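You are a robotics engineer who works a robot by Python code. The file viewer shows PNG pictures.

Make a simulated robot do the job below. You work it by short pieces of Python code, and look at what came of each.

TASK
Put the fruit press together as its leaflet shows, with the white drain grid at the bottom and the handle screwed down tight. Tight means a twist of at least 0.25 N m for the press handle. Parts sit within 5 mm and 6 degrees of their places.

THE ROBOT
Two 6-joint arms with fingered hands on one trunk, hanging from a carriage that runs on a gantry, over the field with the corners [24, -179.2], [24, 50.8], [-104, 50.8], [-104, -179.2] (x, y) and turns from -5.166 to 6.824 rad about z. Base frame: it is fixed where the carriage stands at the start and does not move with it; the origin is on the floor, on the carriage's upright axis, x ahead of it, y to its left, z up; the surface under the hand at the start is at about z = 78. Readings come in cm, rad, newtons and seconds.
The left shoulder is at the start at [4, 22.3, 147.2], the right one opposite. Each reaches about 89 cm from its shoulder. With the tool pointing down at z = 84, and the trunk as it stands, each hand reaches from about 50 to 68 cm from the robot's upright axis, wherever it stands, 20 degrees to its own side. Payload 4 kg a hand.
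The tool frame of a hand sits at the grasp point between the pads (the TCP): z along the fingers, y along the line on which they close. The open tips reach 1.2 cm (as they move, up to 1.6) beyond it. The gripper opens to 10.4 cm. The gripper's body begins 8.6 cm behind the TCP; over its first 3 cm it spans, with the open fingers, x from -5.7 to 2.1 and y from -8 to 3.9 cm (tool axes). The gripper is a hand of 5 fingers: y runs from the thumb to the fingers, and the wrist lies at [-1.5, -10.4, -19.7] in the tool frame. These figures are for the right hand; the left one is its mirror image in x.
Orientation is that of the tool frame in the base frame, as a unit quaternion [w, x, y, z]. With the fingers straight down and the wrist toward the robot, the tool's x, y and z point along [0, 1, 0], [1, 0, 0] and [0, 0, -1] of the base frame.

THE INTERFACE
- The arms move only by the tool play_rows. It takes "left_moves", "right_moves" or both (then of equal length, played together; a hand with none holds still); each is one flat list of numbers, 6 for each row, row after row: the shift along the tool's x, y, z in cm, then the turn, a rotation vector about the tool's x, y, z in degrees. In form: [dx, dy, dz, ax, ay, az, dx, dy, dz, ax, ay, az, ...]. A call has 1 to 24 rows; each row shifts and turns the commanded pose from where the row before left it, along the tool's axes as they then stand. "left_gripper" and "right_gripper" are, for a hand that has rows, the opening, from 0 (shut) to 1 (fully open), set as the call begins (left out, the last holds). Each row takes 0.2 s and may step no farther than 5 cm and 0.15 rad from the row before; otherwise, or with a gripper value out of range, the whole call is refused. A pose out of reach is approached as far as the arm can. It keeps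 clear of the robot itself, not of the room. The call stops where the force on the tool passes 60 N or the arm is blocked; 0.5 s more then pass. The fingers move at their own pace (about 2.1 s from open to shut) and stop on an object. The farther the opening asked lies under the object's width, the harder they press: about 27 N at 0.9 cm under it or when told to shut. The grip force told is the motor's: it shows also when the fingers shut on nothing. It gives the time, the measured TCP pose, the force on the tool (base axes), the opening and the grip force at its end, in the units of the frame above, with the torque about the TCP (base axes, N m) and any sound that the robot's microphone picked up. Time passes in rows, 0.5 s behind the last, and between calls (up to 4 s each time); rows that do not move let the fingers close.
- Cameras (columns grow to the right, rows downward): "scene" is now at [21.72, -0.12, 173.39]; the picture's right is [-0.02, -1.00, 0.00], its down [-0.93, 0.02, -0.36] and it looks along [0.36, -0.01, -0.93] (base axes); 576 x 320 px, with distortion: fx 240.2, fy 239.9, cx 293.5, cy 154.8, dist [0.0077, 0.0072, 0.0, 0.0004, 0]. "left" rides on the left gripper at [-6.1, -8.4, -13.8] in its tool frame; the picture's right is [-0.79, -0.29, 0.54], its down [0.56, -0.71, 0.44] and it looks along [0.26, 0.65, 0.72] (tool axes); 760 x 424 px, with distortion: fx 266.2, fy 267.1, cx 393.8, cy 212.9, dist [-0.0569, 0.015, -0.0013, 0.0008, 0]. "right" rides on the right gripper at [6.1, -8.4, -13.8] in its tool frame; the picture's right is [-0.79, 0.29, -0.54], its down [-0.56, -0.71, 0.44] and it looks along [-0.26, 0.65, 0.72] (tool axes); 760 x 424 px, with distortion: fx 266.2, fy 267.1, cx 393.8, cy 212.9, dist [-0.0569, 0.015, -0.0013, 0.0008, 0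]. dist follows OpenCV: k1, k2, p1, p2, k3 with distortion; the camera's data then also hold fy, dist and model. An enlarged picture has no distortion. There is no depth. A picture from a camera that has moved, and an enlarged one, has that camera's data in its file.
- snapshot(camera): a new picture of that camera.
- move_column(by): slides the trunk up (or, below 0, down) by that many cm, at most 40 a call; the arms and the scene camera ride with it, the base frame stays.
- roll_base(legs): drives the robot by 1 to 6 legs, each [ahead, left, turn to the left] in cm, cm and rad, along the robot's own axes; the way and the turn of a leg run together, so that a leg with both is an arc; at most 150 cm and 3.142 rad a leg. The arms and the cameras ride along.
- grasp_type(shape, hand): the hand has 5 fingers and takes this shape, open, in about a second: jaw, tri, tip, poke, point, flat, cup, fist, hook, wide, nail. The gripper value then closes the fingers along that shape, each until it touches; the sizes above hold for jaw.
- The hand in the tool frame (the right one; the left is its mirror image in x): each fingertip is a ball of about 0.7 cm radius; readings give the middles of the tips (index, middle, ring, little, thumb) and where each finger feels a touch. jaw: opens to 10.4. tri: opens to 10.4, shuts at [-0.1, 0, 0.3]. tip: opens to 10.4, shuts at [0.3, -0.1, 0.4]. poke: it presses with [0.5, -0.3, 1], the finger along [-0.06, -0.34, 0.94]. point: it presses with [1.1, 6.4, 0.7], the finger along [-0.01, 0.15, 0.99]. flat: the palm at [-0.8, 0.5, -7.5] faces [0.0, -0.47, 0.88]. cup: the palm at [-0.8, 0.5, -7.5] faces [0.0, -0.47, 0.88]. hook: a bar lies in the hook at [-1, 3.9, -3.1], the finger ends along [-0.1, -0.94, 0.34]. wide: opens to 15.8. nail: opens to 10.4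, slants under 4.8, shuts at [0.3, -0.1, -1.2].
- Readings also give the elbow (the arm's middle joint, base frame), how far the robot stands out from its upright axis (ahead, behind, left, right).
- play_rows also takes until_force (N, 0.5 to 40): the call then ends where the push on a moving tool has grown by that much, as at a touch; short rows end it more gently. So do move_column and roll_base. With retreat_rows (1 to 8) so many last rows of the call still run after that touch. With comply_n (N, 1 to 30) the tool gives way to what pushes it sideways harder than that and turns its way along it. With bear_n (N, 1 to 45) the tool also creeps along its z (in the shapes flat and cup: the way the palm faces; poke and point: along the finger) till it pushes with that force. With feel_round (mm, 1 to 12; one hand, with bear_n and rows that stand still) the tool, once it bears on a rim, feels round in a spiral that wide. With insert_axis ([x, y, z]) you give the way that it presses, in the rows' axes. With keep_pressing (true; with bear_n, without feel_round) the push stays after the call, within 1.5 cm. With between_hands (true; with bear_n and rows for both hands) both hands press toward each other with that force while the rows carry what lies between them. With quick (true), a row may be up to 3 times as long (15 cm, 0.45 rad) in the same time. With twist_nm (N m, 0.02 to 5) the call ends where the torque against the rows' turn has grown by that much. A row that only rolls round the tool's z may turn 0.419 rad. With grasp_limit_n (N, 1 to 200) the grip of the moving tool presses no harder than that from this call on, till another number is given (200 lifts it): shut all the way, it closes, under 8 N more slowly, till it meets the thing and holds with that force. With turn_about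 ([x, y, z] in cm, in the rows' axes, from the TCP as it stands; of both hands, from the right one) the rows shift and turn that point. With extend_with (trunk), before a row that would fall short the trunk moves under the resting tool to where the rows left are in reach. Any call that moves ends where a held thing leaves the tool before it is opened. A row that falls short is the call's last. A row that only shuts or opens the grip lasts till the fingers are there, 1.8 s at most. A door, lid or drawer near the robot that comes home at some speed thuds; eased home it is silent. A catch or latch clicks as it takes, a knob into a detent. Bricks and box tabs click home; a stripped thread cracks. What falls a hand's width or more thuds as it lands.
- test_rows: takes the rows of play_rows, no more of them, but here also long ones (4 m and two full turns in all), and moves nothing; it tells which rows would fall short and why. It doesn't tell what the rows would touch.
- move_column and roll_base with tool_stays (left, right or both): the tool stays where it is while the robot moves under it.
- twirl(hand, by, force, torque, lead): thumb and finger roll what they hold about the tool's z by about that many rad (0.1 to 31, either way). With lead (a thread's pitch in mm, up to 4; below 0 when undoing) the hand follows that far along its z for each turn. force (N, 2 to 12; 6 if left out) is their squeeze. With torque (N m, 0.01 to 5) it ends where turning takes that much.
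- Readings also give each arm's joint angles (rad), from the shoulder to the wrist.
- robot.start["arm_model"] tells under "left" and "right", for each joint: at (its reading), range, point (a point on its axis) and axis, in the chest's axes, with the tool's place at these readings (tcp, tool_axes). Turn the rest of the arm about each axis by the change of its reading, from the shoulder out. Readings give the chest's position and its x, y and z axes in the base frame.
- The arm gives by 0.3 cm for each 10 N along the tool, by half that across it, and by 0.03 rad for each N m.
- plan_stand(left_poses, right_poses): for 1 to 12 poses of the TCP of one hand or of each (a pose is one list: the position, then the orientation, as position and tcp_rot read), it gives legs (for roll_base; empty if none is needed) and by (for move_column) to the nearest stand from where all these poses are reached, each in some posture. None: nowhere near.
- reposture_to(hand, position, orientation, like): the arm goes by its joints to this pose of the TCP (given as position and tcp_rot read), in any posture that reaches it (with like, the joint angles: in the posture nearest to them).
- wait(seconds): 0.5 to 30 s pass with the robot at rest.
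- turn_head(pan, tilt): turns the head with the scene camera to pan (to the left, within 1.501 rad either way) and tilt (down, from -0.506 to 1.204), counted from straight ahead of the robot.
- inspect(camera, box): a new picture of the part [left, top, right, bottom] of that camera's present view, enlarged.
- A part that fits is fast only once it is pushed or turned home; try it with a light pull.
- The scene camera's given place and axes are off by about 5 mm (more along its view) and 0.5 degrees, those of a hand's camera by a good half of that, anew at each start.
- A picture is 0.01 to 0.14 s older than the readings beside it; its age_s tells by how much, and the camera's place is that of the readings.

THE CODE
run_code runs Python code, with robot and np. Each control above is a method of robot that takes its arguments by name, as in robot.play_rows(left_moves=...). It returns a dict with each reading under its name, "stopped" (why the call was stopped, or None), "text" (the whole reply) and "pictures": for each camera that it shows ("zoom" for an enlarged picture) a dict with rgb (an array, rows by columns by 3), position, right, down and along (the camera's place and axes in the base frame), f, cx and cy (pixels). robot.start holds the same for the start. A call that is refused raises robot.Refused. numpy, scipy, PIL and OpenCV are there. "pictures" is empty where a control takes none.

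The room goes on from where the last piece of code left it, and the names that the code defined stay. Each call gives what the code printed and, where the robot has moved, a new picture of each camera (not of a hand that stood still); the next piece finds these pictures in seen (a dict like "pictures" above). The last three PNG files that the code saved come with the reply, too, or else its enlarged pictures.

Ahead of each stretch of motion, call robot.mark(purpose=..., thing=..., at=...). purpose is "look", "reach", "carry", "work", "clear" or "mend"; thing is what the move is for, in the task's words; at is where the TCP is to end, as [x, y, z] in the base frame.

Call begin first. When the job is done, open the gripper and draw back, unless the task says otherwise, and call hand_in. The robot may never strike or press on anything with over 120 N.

Request:
begin()

```text
The code runs in /workdir/runs/start0.
time_s: 0.0
left_position: [49.37, 30.55, 122.61]
left_tcp_rot: [0.0, 0.707, 0.707, 0.0]
left_contact_force: [-0.1, -0.3, -0.2]
left_torque: [-0.01, -0.02, 0.03]
left_width: 10.34
left_gripper_force: 0.1
left_shape: jaw
left_fingertips: [[-1.11, 5.78, 0.32], [0.98, 5.86, 0.47], [3.08, 5.91, 0.0], [5.46, 5.47, -1.73], [0.04, -5.82, 0.21]]
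left_joint angles: [-0.663, 2.344, 0.0, 2.244, 0.382, -0.52, 2.026]
left_elbow: [21.32, 46.71, 164.37]
right_position: [48.6, -38.68, 116.57]
right_tcp_rot: [-0.001, 0.707, 0.707, -0.001]
right_contact_force: [-0.3, 0.4, 0.8]
right_torque: [0.01, 0.01, 0.01]
right_width: 10.36
right_gripper_force: 0.0
right_shape: jaw
right_fingertips: [[1.09, 5.83, 0.26], [-1.04, 5.9, 0.38], [-3.06, 5.91, 0.02], [-5.46, 5.46, -1.8], [0.01, -5.84, 0.22]]
right_joint angles: [-0.763, 2.047, 0.0, 2.101, 0.319, -0.476, 1.766]
right_elbow: [17.26, -52.96, 156.35]
trunk travel left (down, up): [-72.5, 7.5]
robot x, y, heading: [0.19, -0.08, -0.003]
stands out: [57.0, 9.4, 55.0, 60.9]
chest position: [-0.04, 0.02, 147.23]
chest axes: [[1.0, 0.0, 0.0], [0.0, 1.0, 0.0], [0.0, 0.0, 1.0]]
head pan, tilt: [-0.021, 1.201]
at 0 s; pictures: scene, right, left
```

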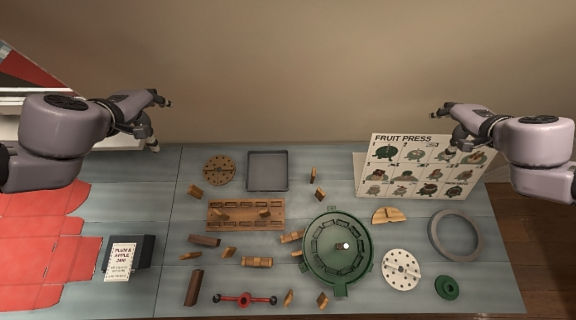

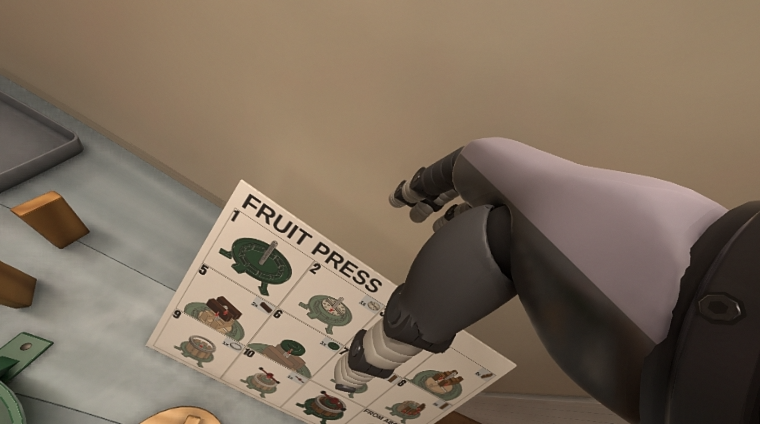

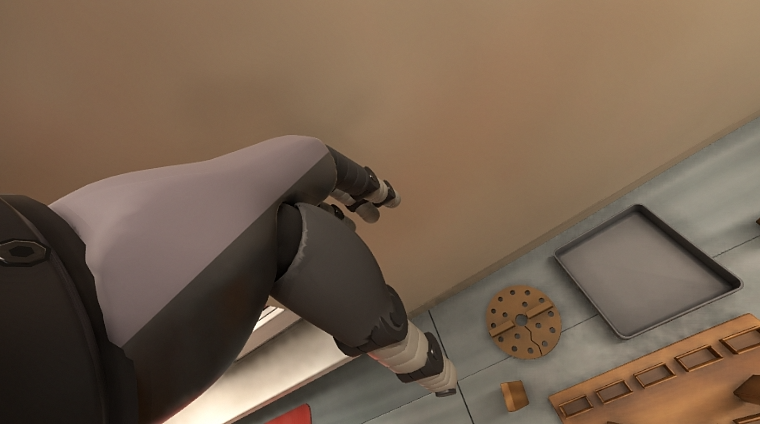

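```python
from PIL import Image
import cv2, json
def save(rgb,name,scale=1):
    im=Image.fromarray(np.asarray(rgb).astype(np.uint8))
    if scale!=1: im=im.resize((int(im.width*scale),int(im.height*scale)),Image.LANCZOS)
    im.save(name)
r=robot.inspect(camera="scene",box=[350,125,500,205])
print({k:(v if k!='rgb' else v.shape) for k,v in r['pictures']['zoom'].items()})
save(r['pictures']['zoom']['rgb'],'a.png')
r=robot.inspect(camera="right",box=[140,170,530,424])
save(r['pictures']['zoom']['rgb'],'b.png')
r=robot.inspect(camera="scene",box=[170,140,500,320])
save(r['pictures']['zoom']['rgb'],'c.png')
print(robot.start.keys())
print(robot.start['arm_model'])
print({k:(v if k!='rgb' else v.shape) for k,v in robot.start['pictures']['scene'].items()})
```

```text
{'position': array([ 2.1720e+01, -1.2000e-01,  1.7339e+02]), 'right': array([-0.0209, -0.9998,  0.    ]), 'down': array([-0.9318,  0.0195, -0.3624]), 'along': array([ 0.3623, -0.0076, -0.932 ]), 'f': 935.4, 'cx': -219.9, 'cy': 120.2, 'age_s': 0.097, 'rgb': (320, 576, 3)}
dict_keys(['stopped', 'text', 'time_s', 'left_position', 'left_tcp_rot', 'left_contact_force', 'left_torque', 'left_width', 'left_gripper_force', 'left_shape', 'left_fingertips', 'left_joint angles', 'left_elbow', 'right_position', 'right_tcp_rot', 'right_contact_force', 'right_torque', 'right_width', 'right_gripper_force', 'right_shape', 'right_fingertips', 'right_joint angles', 'right_elbow', 'trunk travel left (down, up)', 'robot x, y, heading', 'stands out', 'chest position', 'chest axes', 'head pan, tilt', 'pictures', 'arm_model'])
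{'left': {'at': [-0.66288, 2.34415, 0.0, 2.24467, 0.38188, -0.51993, 2.0265], 'range': [[-1.15192, 2.96706], [-0.40143, 2.56563], [0.0, 0.0], [0.03491, 2.51327], [-2.86234, 2.86234], [-2.00713, 2.00713], [-3.00197, 3.00197]], 'point': [[4.0, 15.24, 0.0], [4.0, 22.3, 0.0], [8.44, 29.69, 5.69], [21.18, 46.93, 17.09], [27.12, 44.2, 9.08], [38.91, 32.07, -4.85], [42.22, 32.07, -9.24]], 'axis': [[0.0, -1.0, 0.0], [0.7883, 0.0, -0.6153], [0.0, 0.0, 0.0], [-0.4403, 0.6985, -0.5641], [-0.3478, 0.4465, 0.8244], [-0.7171, 0.4398, -0.5407], [-0.602, 0.0003, 0.7985]], 'slides': [False, False, False, False, False, False, False], 'tcp': [49.36, 30.57, -24.57], 'tool_axes': [[0.0, 1.0, -0.0004], [1.0, 0.0, 0.0002], [0.0002, -0.0004, -1.0]]}, 'right': {'at': [-0.76288, 2.04692, 0.0, 2.1005, 0.3187, -0.4756, 1.76697], 'range': [[-1.15192, 2.96706], [-0.40143, 2.56563], [0.0, 0.0], [0.03491, 2.51327], [-2.86234, 2.86234], [-2.00713, 2.00713], [-3.00197, 3.00197]], 'point': [[4.0, -15.23, 0.0], [4.0, -22.3, 0.0], [7.27, -31.47, 3.42], [17.09, -52.88, 9.31], [23.6, -50.77, 1.57], [38.24, -40.11, -10.77], [41.55, -40.11, -15.17]], 'axis': [[0.0, -1.0, 0.0], [-0.7229, 0.0, 0.691], [0.0, 0.0, 0.0], [0.6141, 0.4584, 0.6425], [0.4637, 0.4491, -0.7637], [0.7833, 0.195, 0.5903], [0.6018, 0.0, -0.7986]], 'slides': [False, False, False, False, False, False, False], 'tcp': [48.69, -38.61, -30.5], 'tool_axes': [[0.0, 1.0, 0.0], [1.0, 0.0, 0.0], [0.0, 0.0, -1.0]]}}
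{'position': array([ 2.1720e+01, -1.2000e-01,  1.7339e+02]), 'right': array([-0.0209, -0.9998,  0.    ]), 'down': array([-0.9318,  0.0195, -0.3624]), 'along': array([ 0.3623, -0.0076, -0.932 ]), 'f': 240.2, 'cx': 293.5, 'cy': 154.8, 'fy': 239.9, 'dist': array([0.0077, 0.0072, 0.    , 0.0004, 0.    ]), 'model': 'radial', 'age_s': 0.097, 'rgb': (320, 576, 3)}
at 0 s; pictures: a.png, b.png, c.png
```

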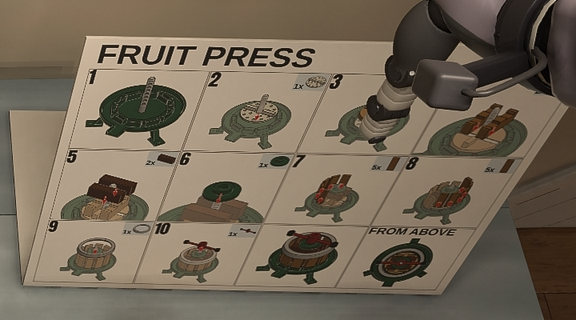

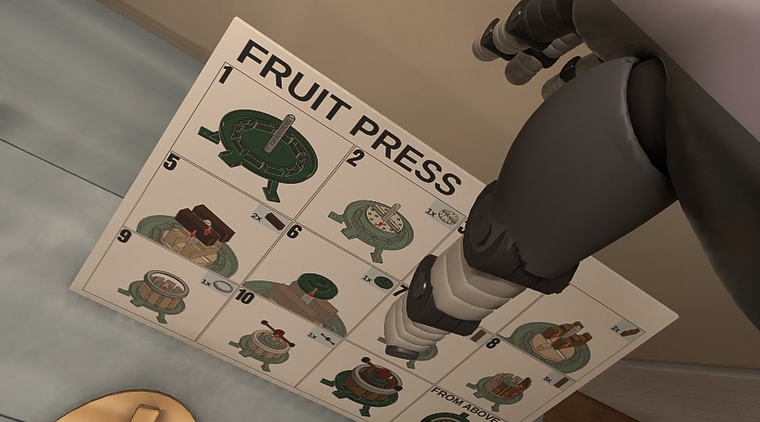

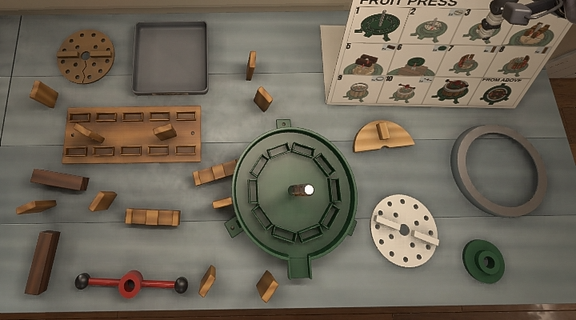

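```python
def zoom(cam,box,name=None,scale=2):
    r=robot.inspect(camera=cam,box=[float(b) for b in box]); p=r['pictures']['zoom']
    if name: save(p['rgb'],name,scale)
    return p
zoom('scene',[366,138,446,182.4],'a.png',2.5)
zoom('scene',[420,138,500,182.4],'b.png',2.5)
zoom('scene',[356,163,436,207.4],'c.png',2.5)
```

```text
at 0 s; pictures: a.png, b.png, c.png
```

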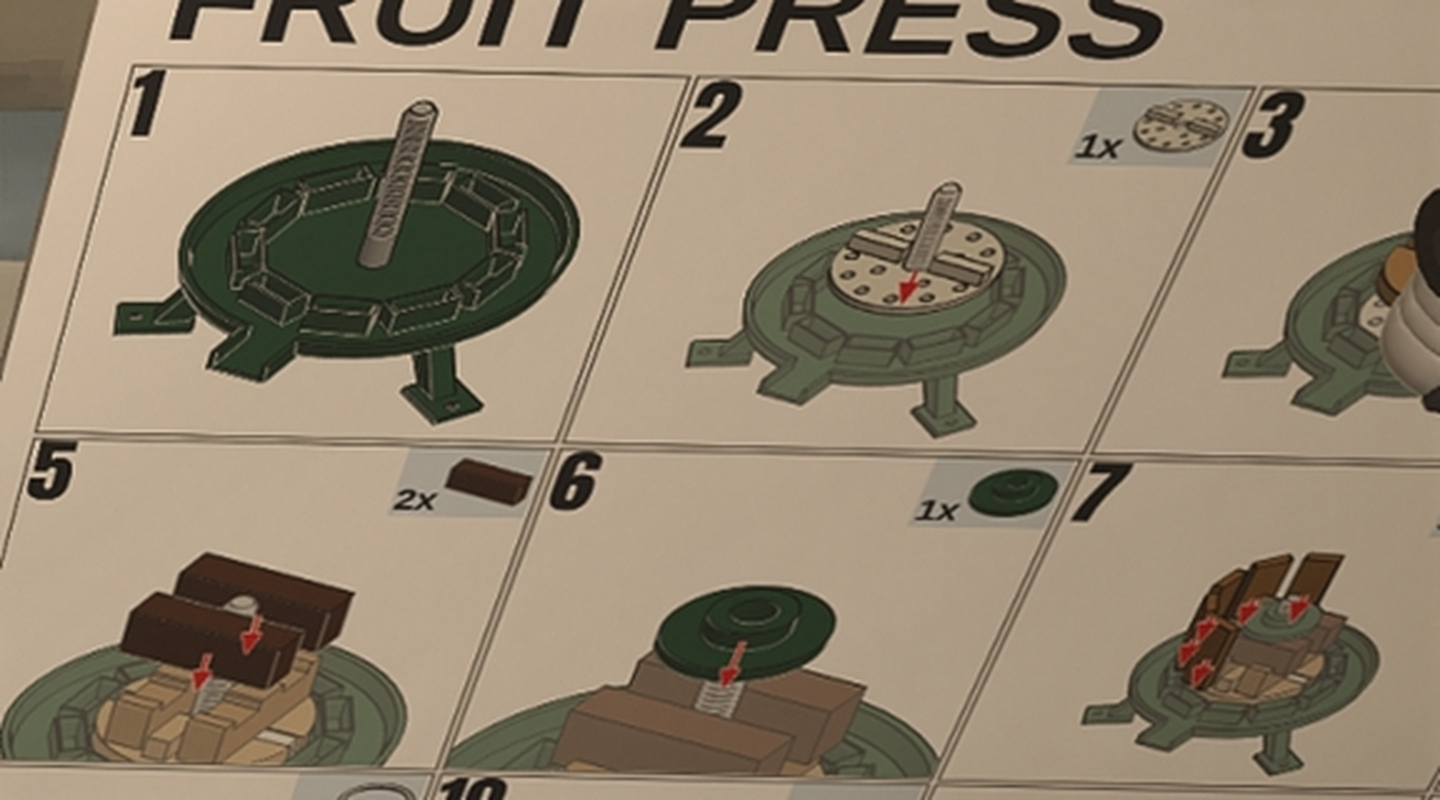

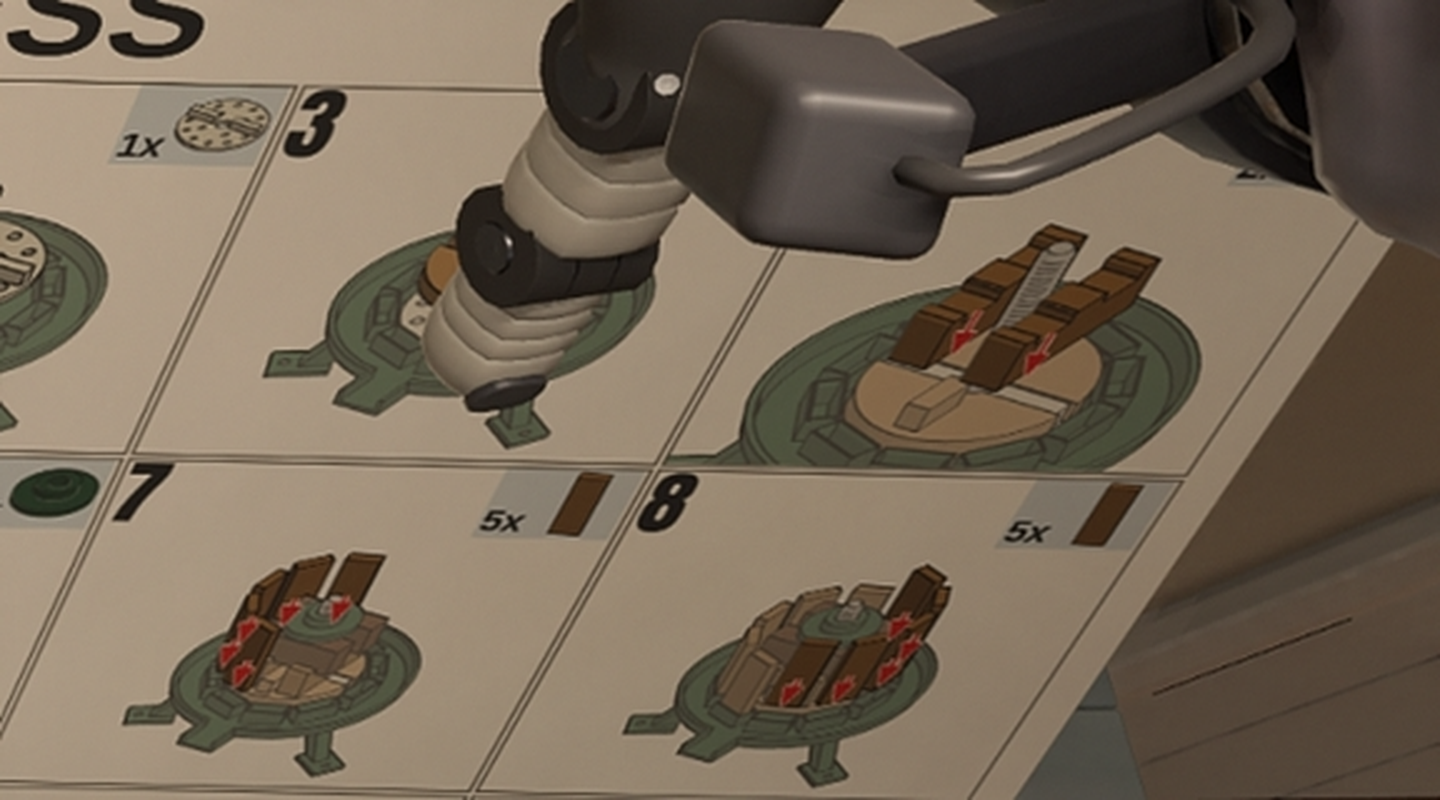

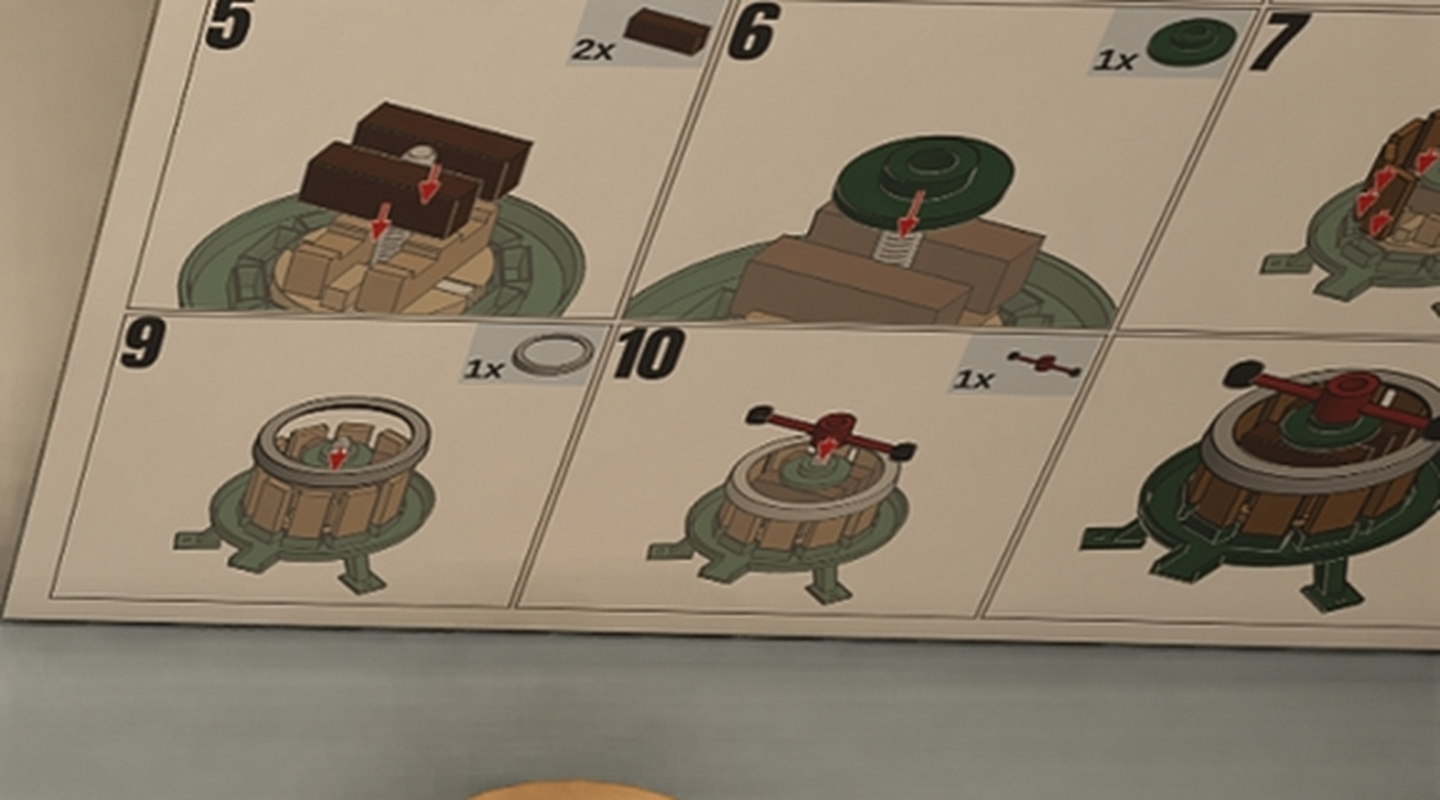

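```python
zoom('right',[190,200,330,290],'a.png',2)
zoom('right',[170,260,320,360],'b.png',2)
zoom('right',[270,260,420,350],'c.png',2)
```

```text
at 0 s; pictures: a.png, b.png, c.png
```

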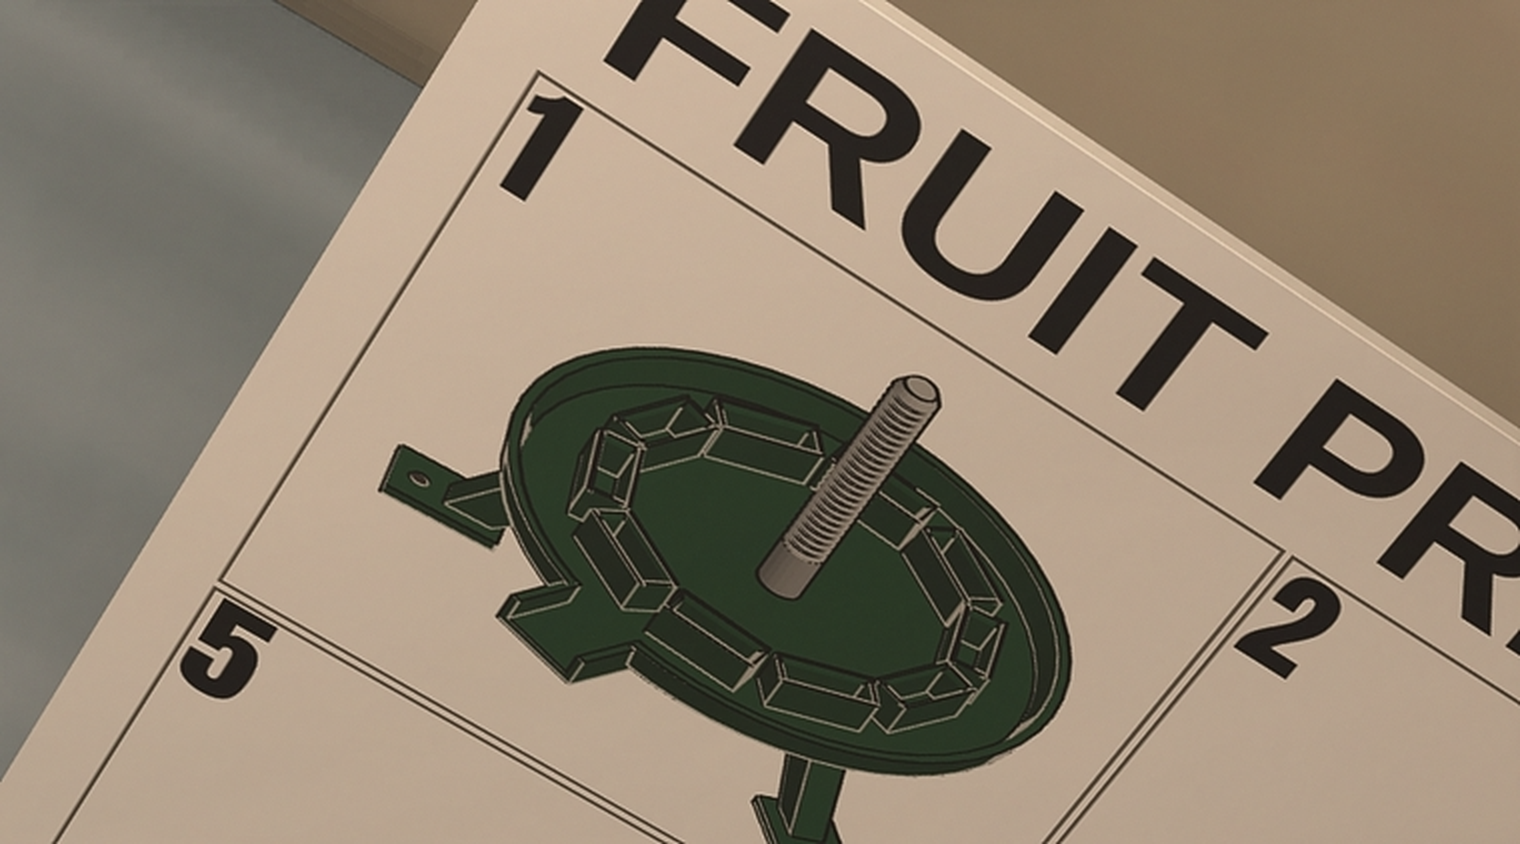

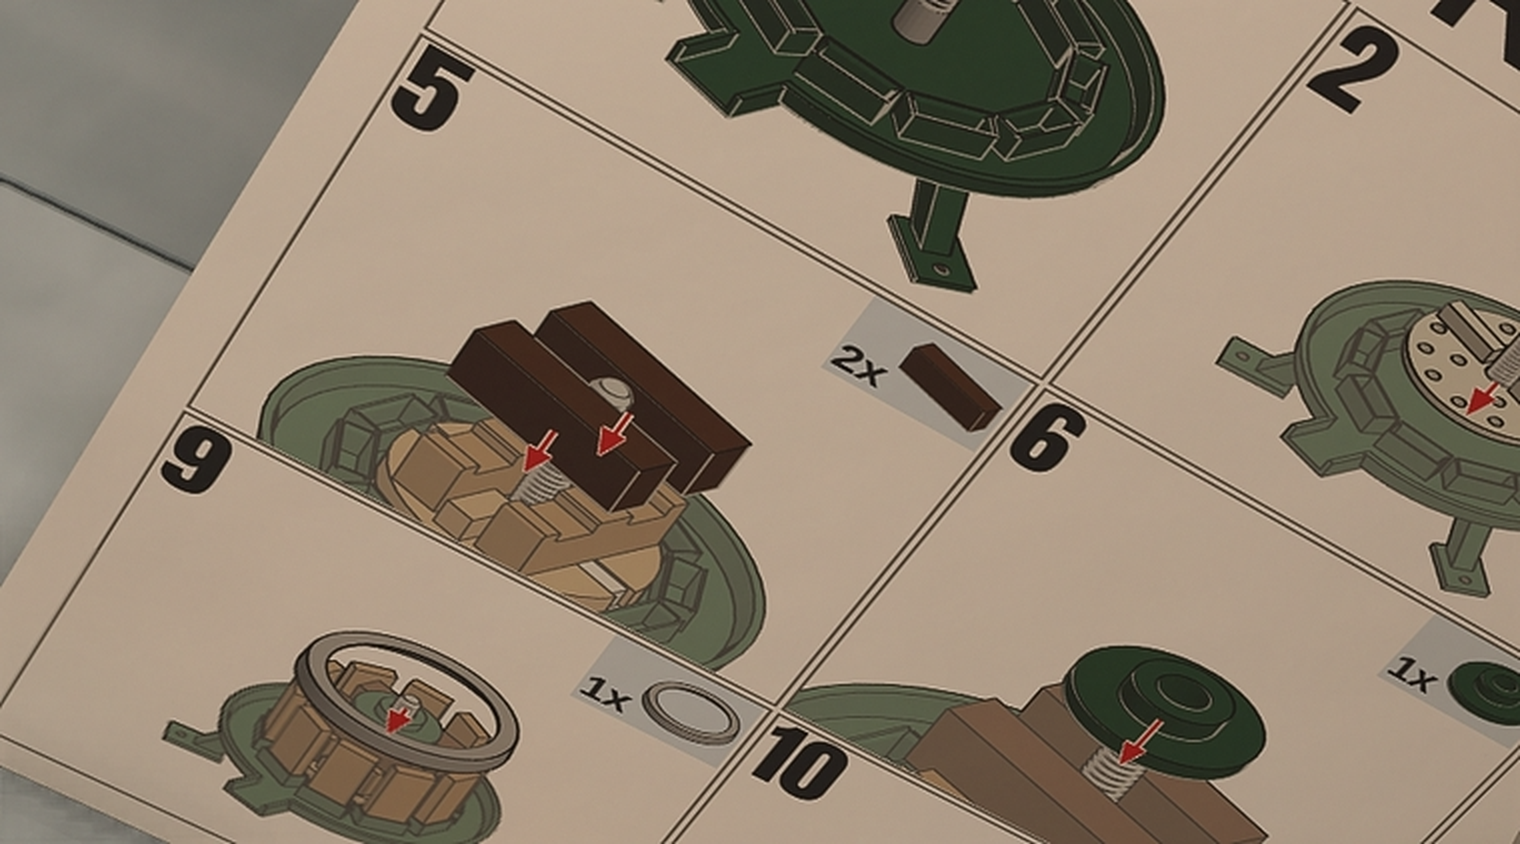

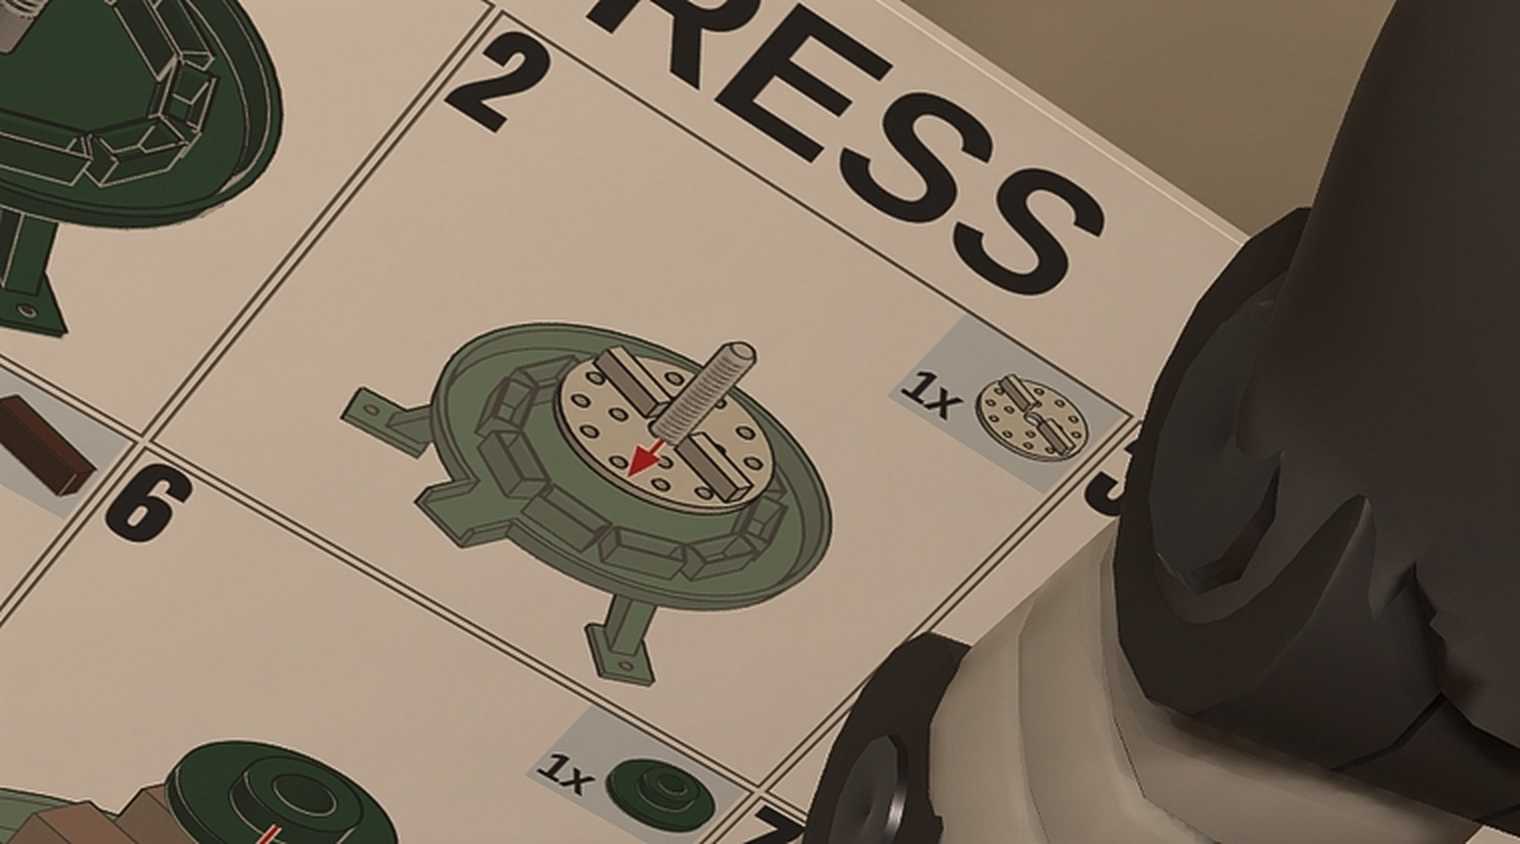

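```python
zoom('right',[380,340,510,424],'a.png',2)
zoom('right',[230,350,370,424],'b.png',2)
zoom('scene',[410,163,490,207.4],'c.png',2.5)
```

```text
at 0 s; pictures: a.png, b.png, c.png
```

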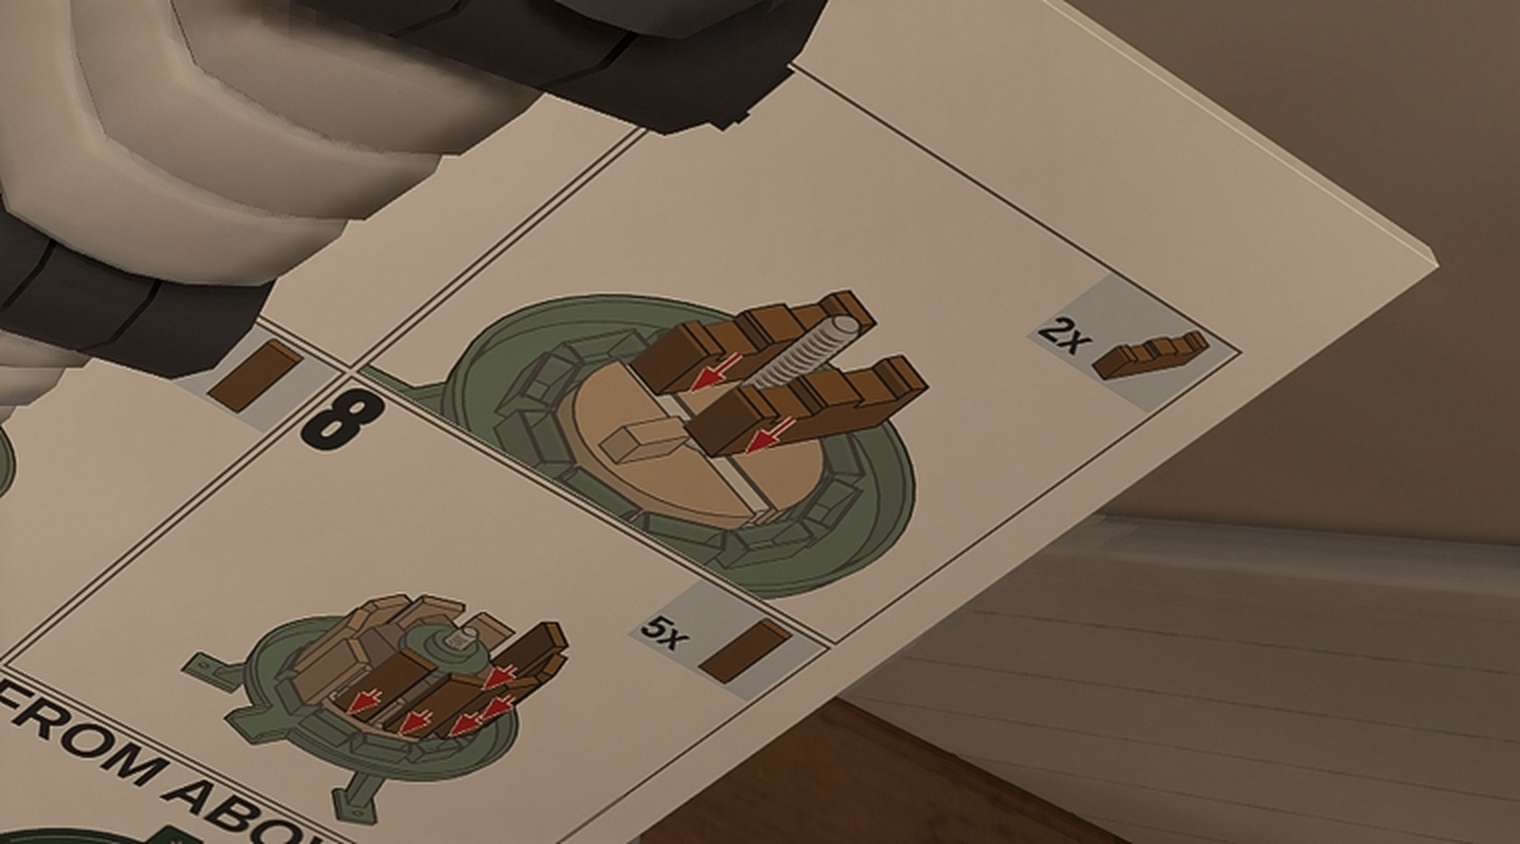

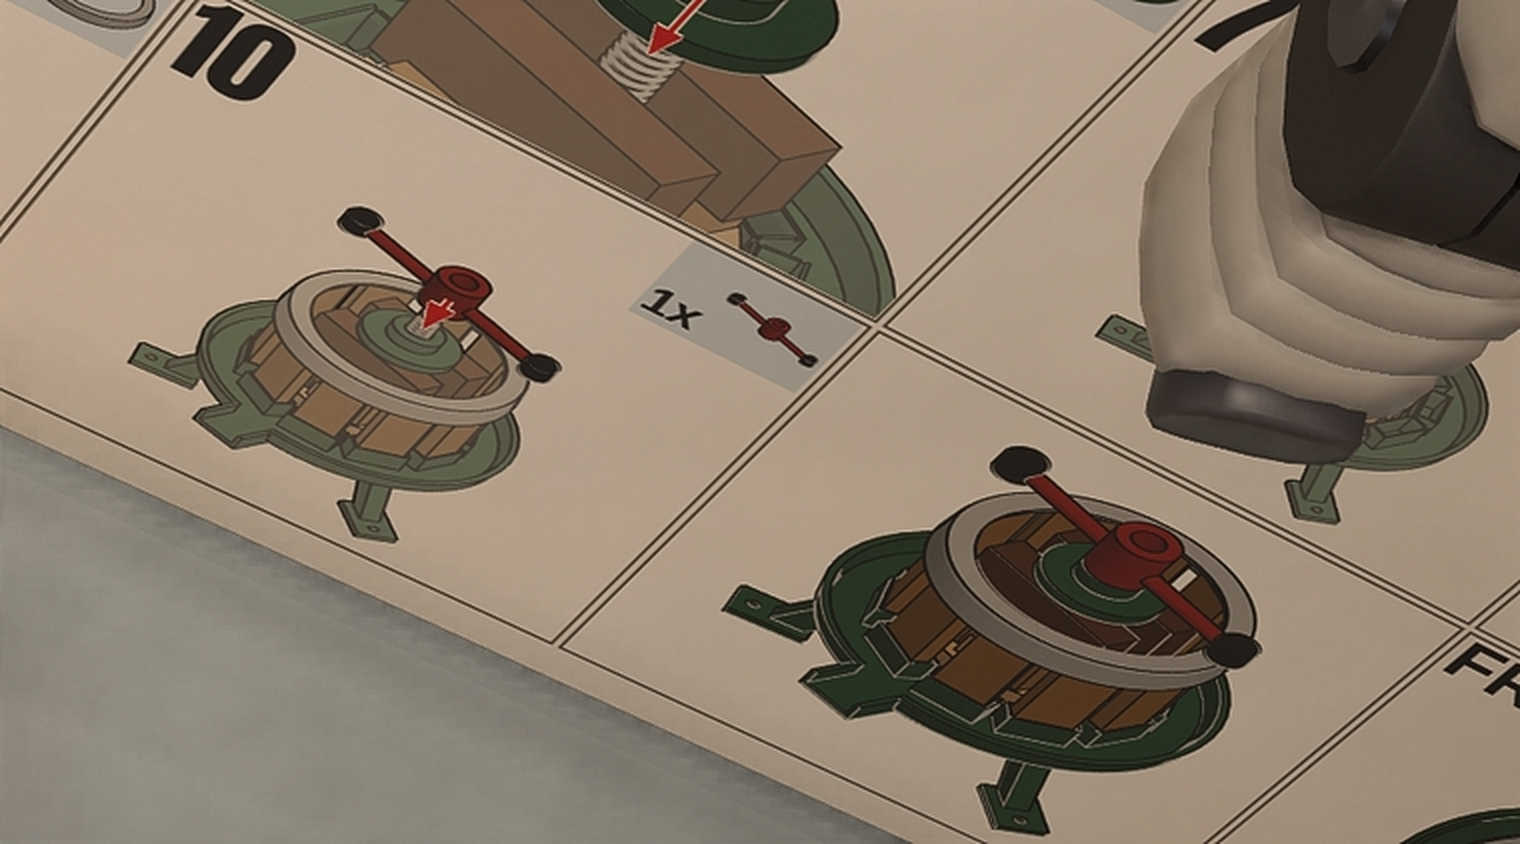

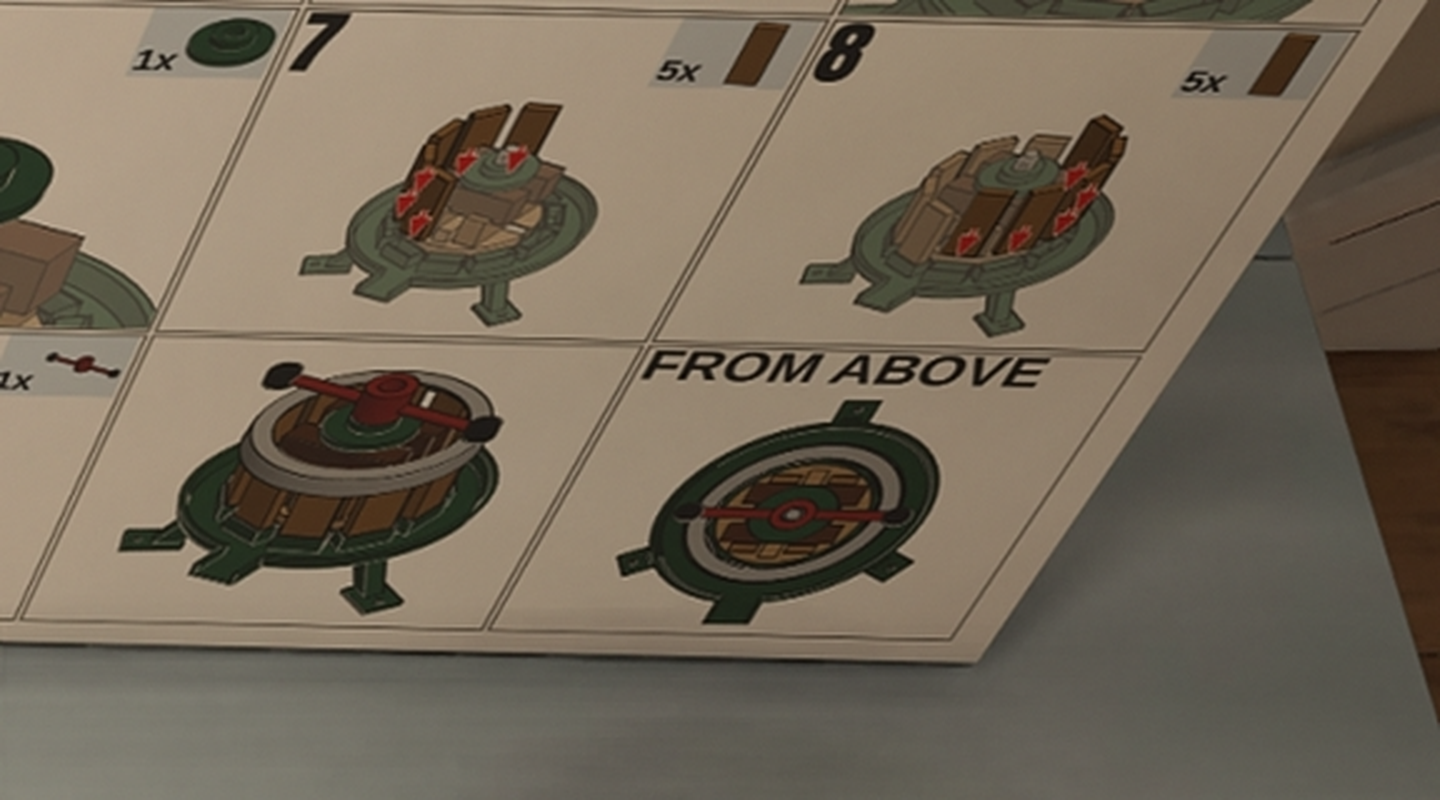

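```python
P={}
P['s_base']=zoom('scene',[275,200,410,305],'a.png',2.5)
P['s_left']=zoom('scene',[175,225,335,314],'b.png',2.5)
P['s_far']=zoom('scene',[175,145,335,234],'c.png',2.5)
for k in P: print(k,{a:P[k][a] for a in ('f','cx','cy')},P[k]['rgb'].shape)
```

```text
s_base {'f': 735.0, 'cx': 138.5, 'cy': -138.3} (320, 576, 3)
s_left {'f': 866.7, 'cx': 426.4, 'cy': -252.7} (320, 576, 3)
s_far {'f': 863.0, 'cx': 425.8, 'cy': 35.2} (320, 576, 3)
at 0 s; pictures: a.png, b.png, c.png
```

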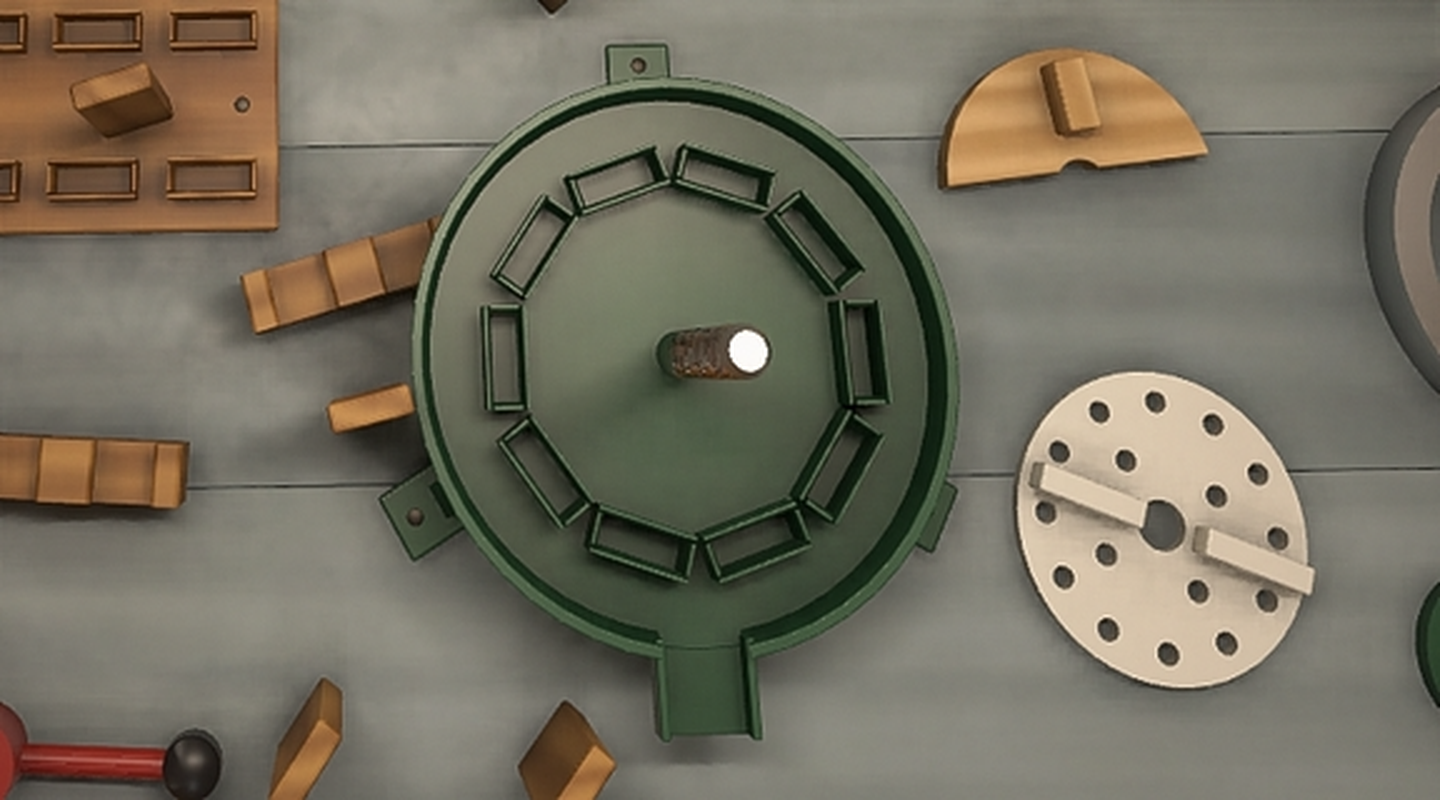

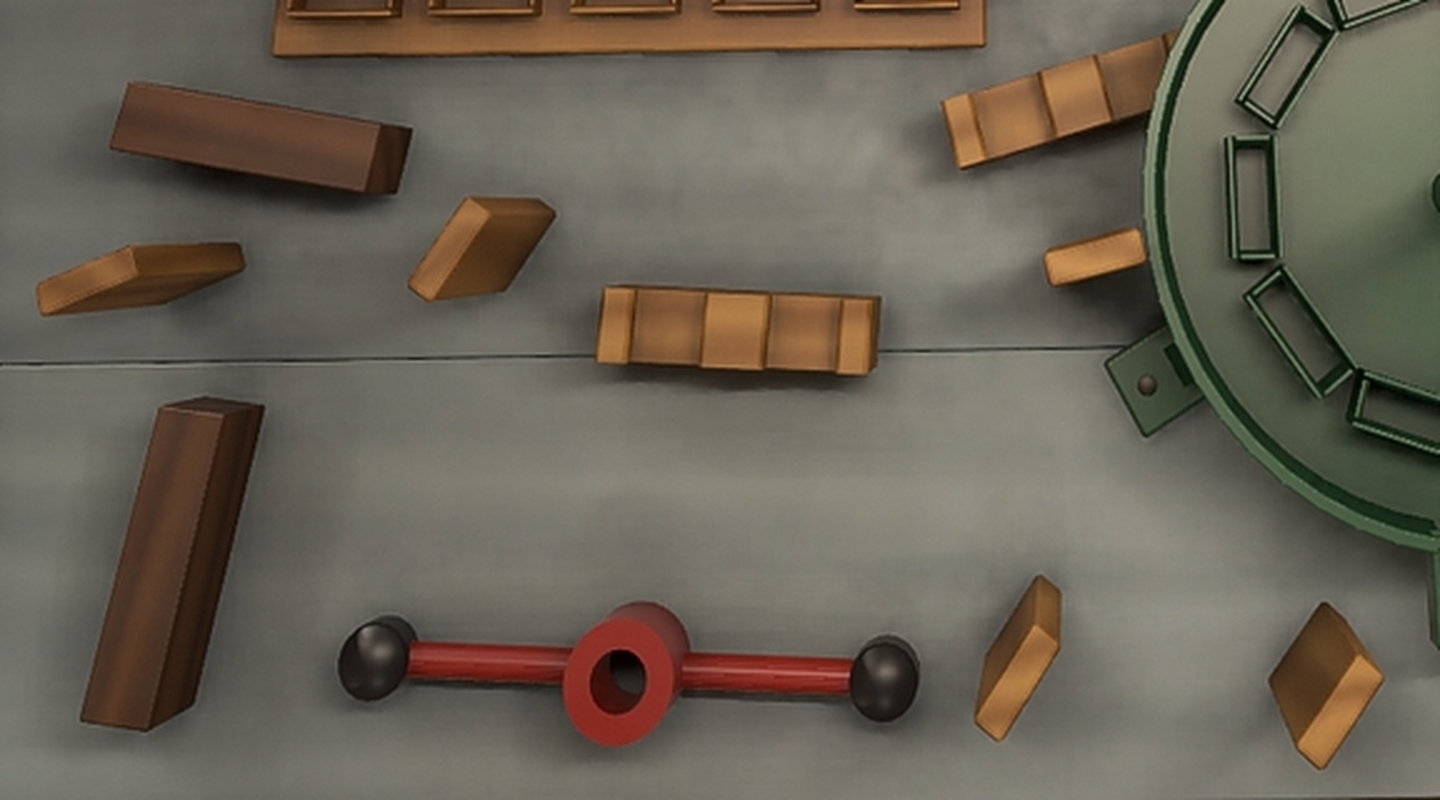

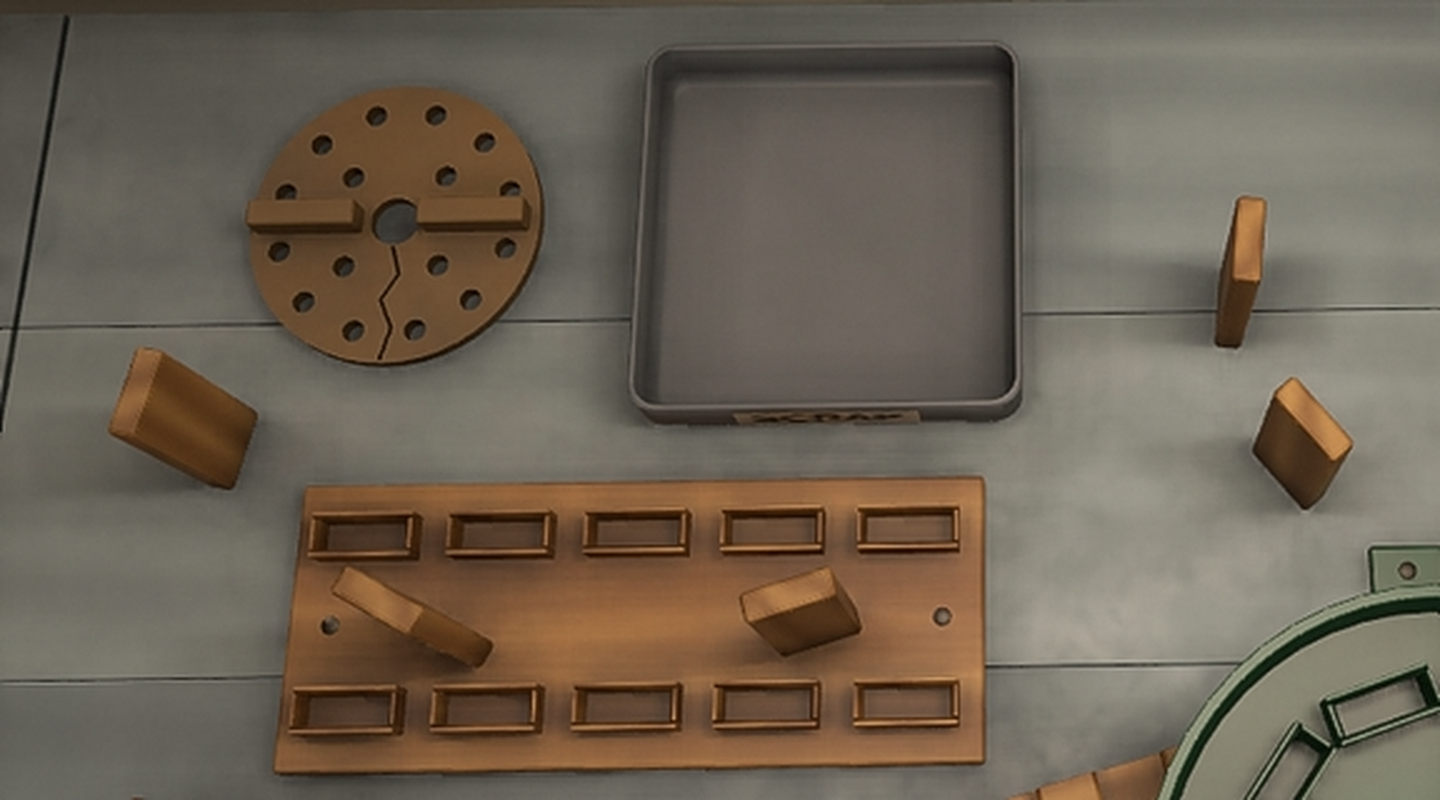

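```python
P['s_right']=zoom('scene',[365,195,525,320],'a.png',2.5)
P['s_l2']=zoom('scene',[0,140,200,320],'b.png',2.5)
P['r_l']=zoom('right',[0,150,260,424],'c.png',2)
for k in P: print(k,{a:P[k][a] for a in ('f','cx','cy')},P[k]['rgb'].shape)
```

```text
s_base {'f': 735.0, 'cx': 138.5, 'cy': -138.3} (320, 576, 3)
s_left {'f': 866.7, 'cx': 426.4, 'cy': -252.7} (320, 576, 3)
s_far {'f': 863.0, 'cx': 425.8, 'cy': 35.2} (320, 576, 3)
s_right {'f': 617.1, 'cx': -96.3, 'cy': -102.1} (320, 576, 3)
s_l2 {'f': 429.4, 'cx': 531.0, 'cy': 26.3} (320, 576, 3)
r_l {'f': 387.8, 'cx': 606.5, 'cy': 95.1} (422, 760, 3)
at 0 s; pictures: a.png, b.png, c.png
```

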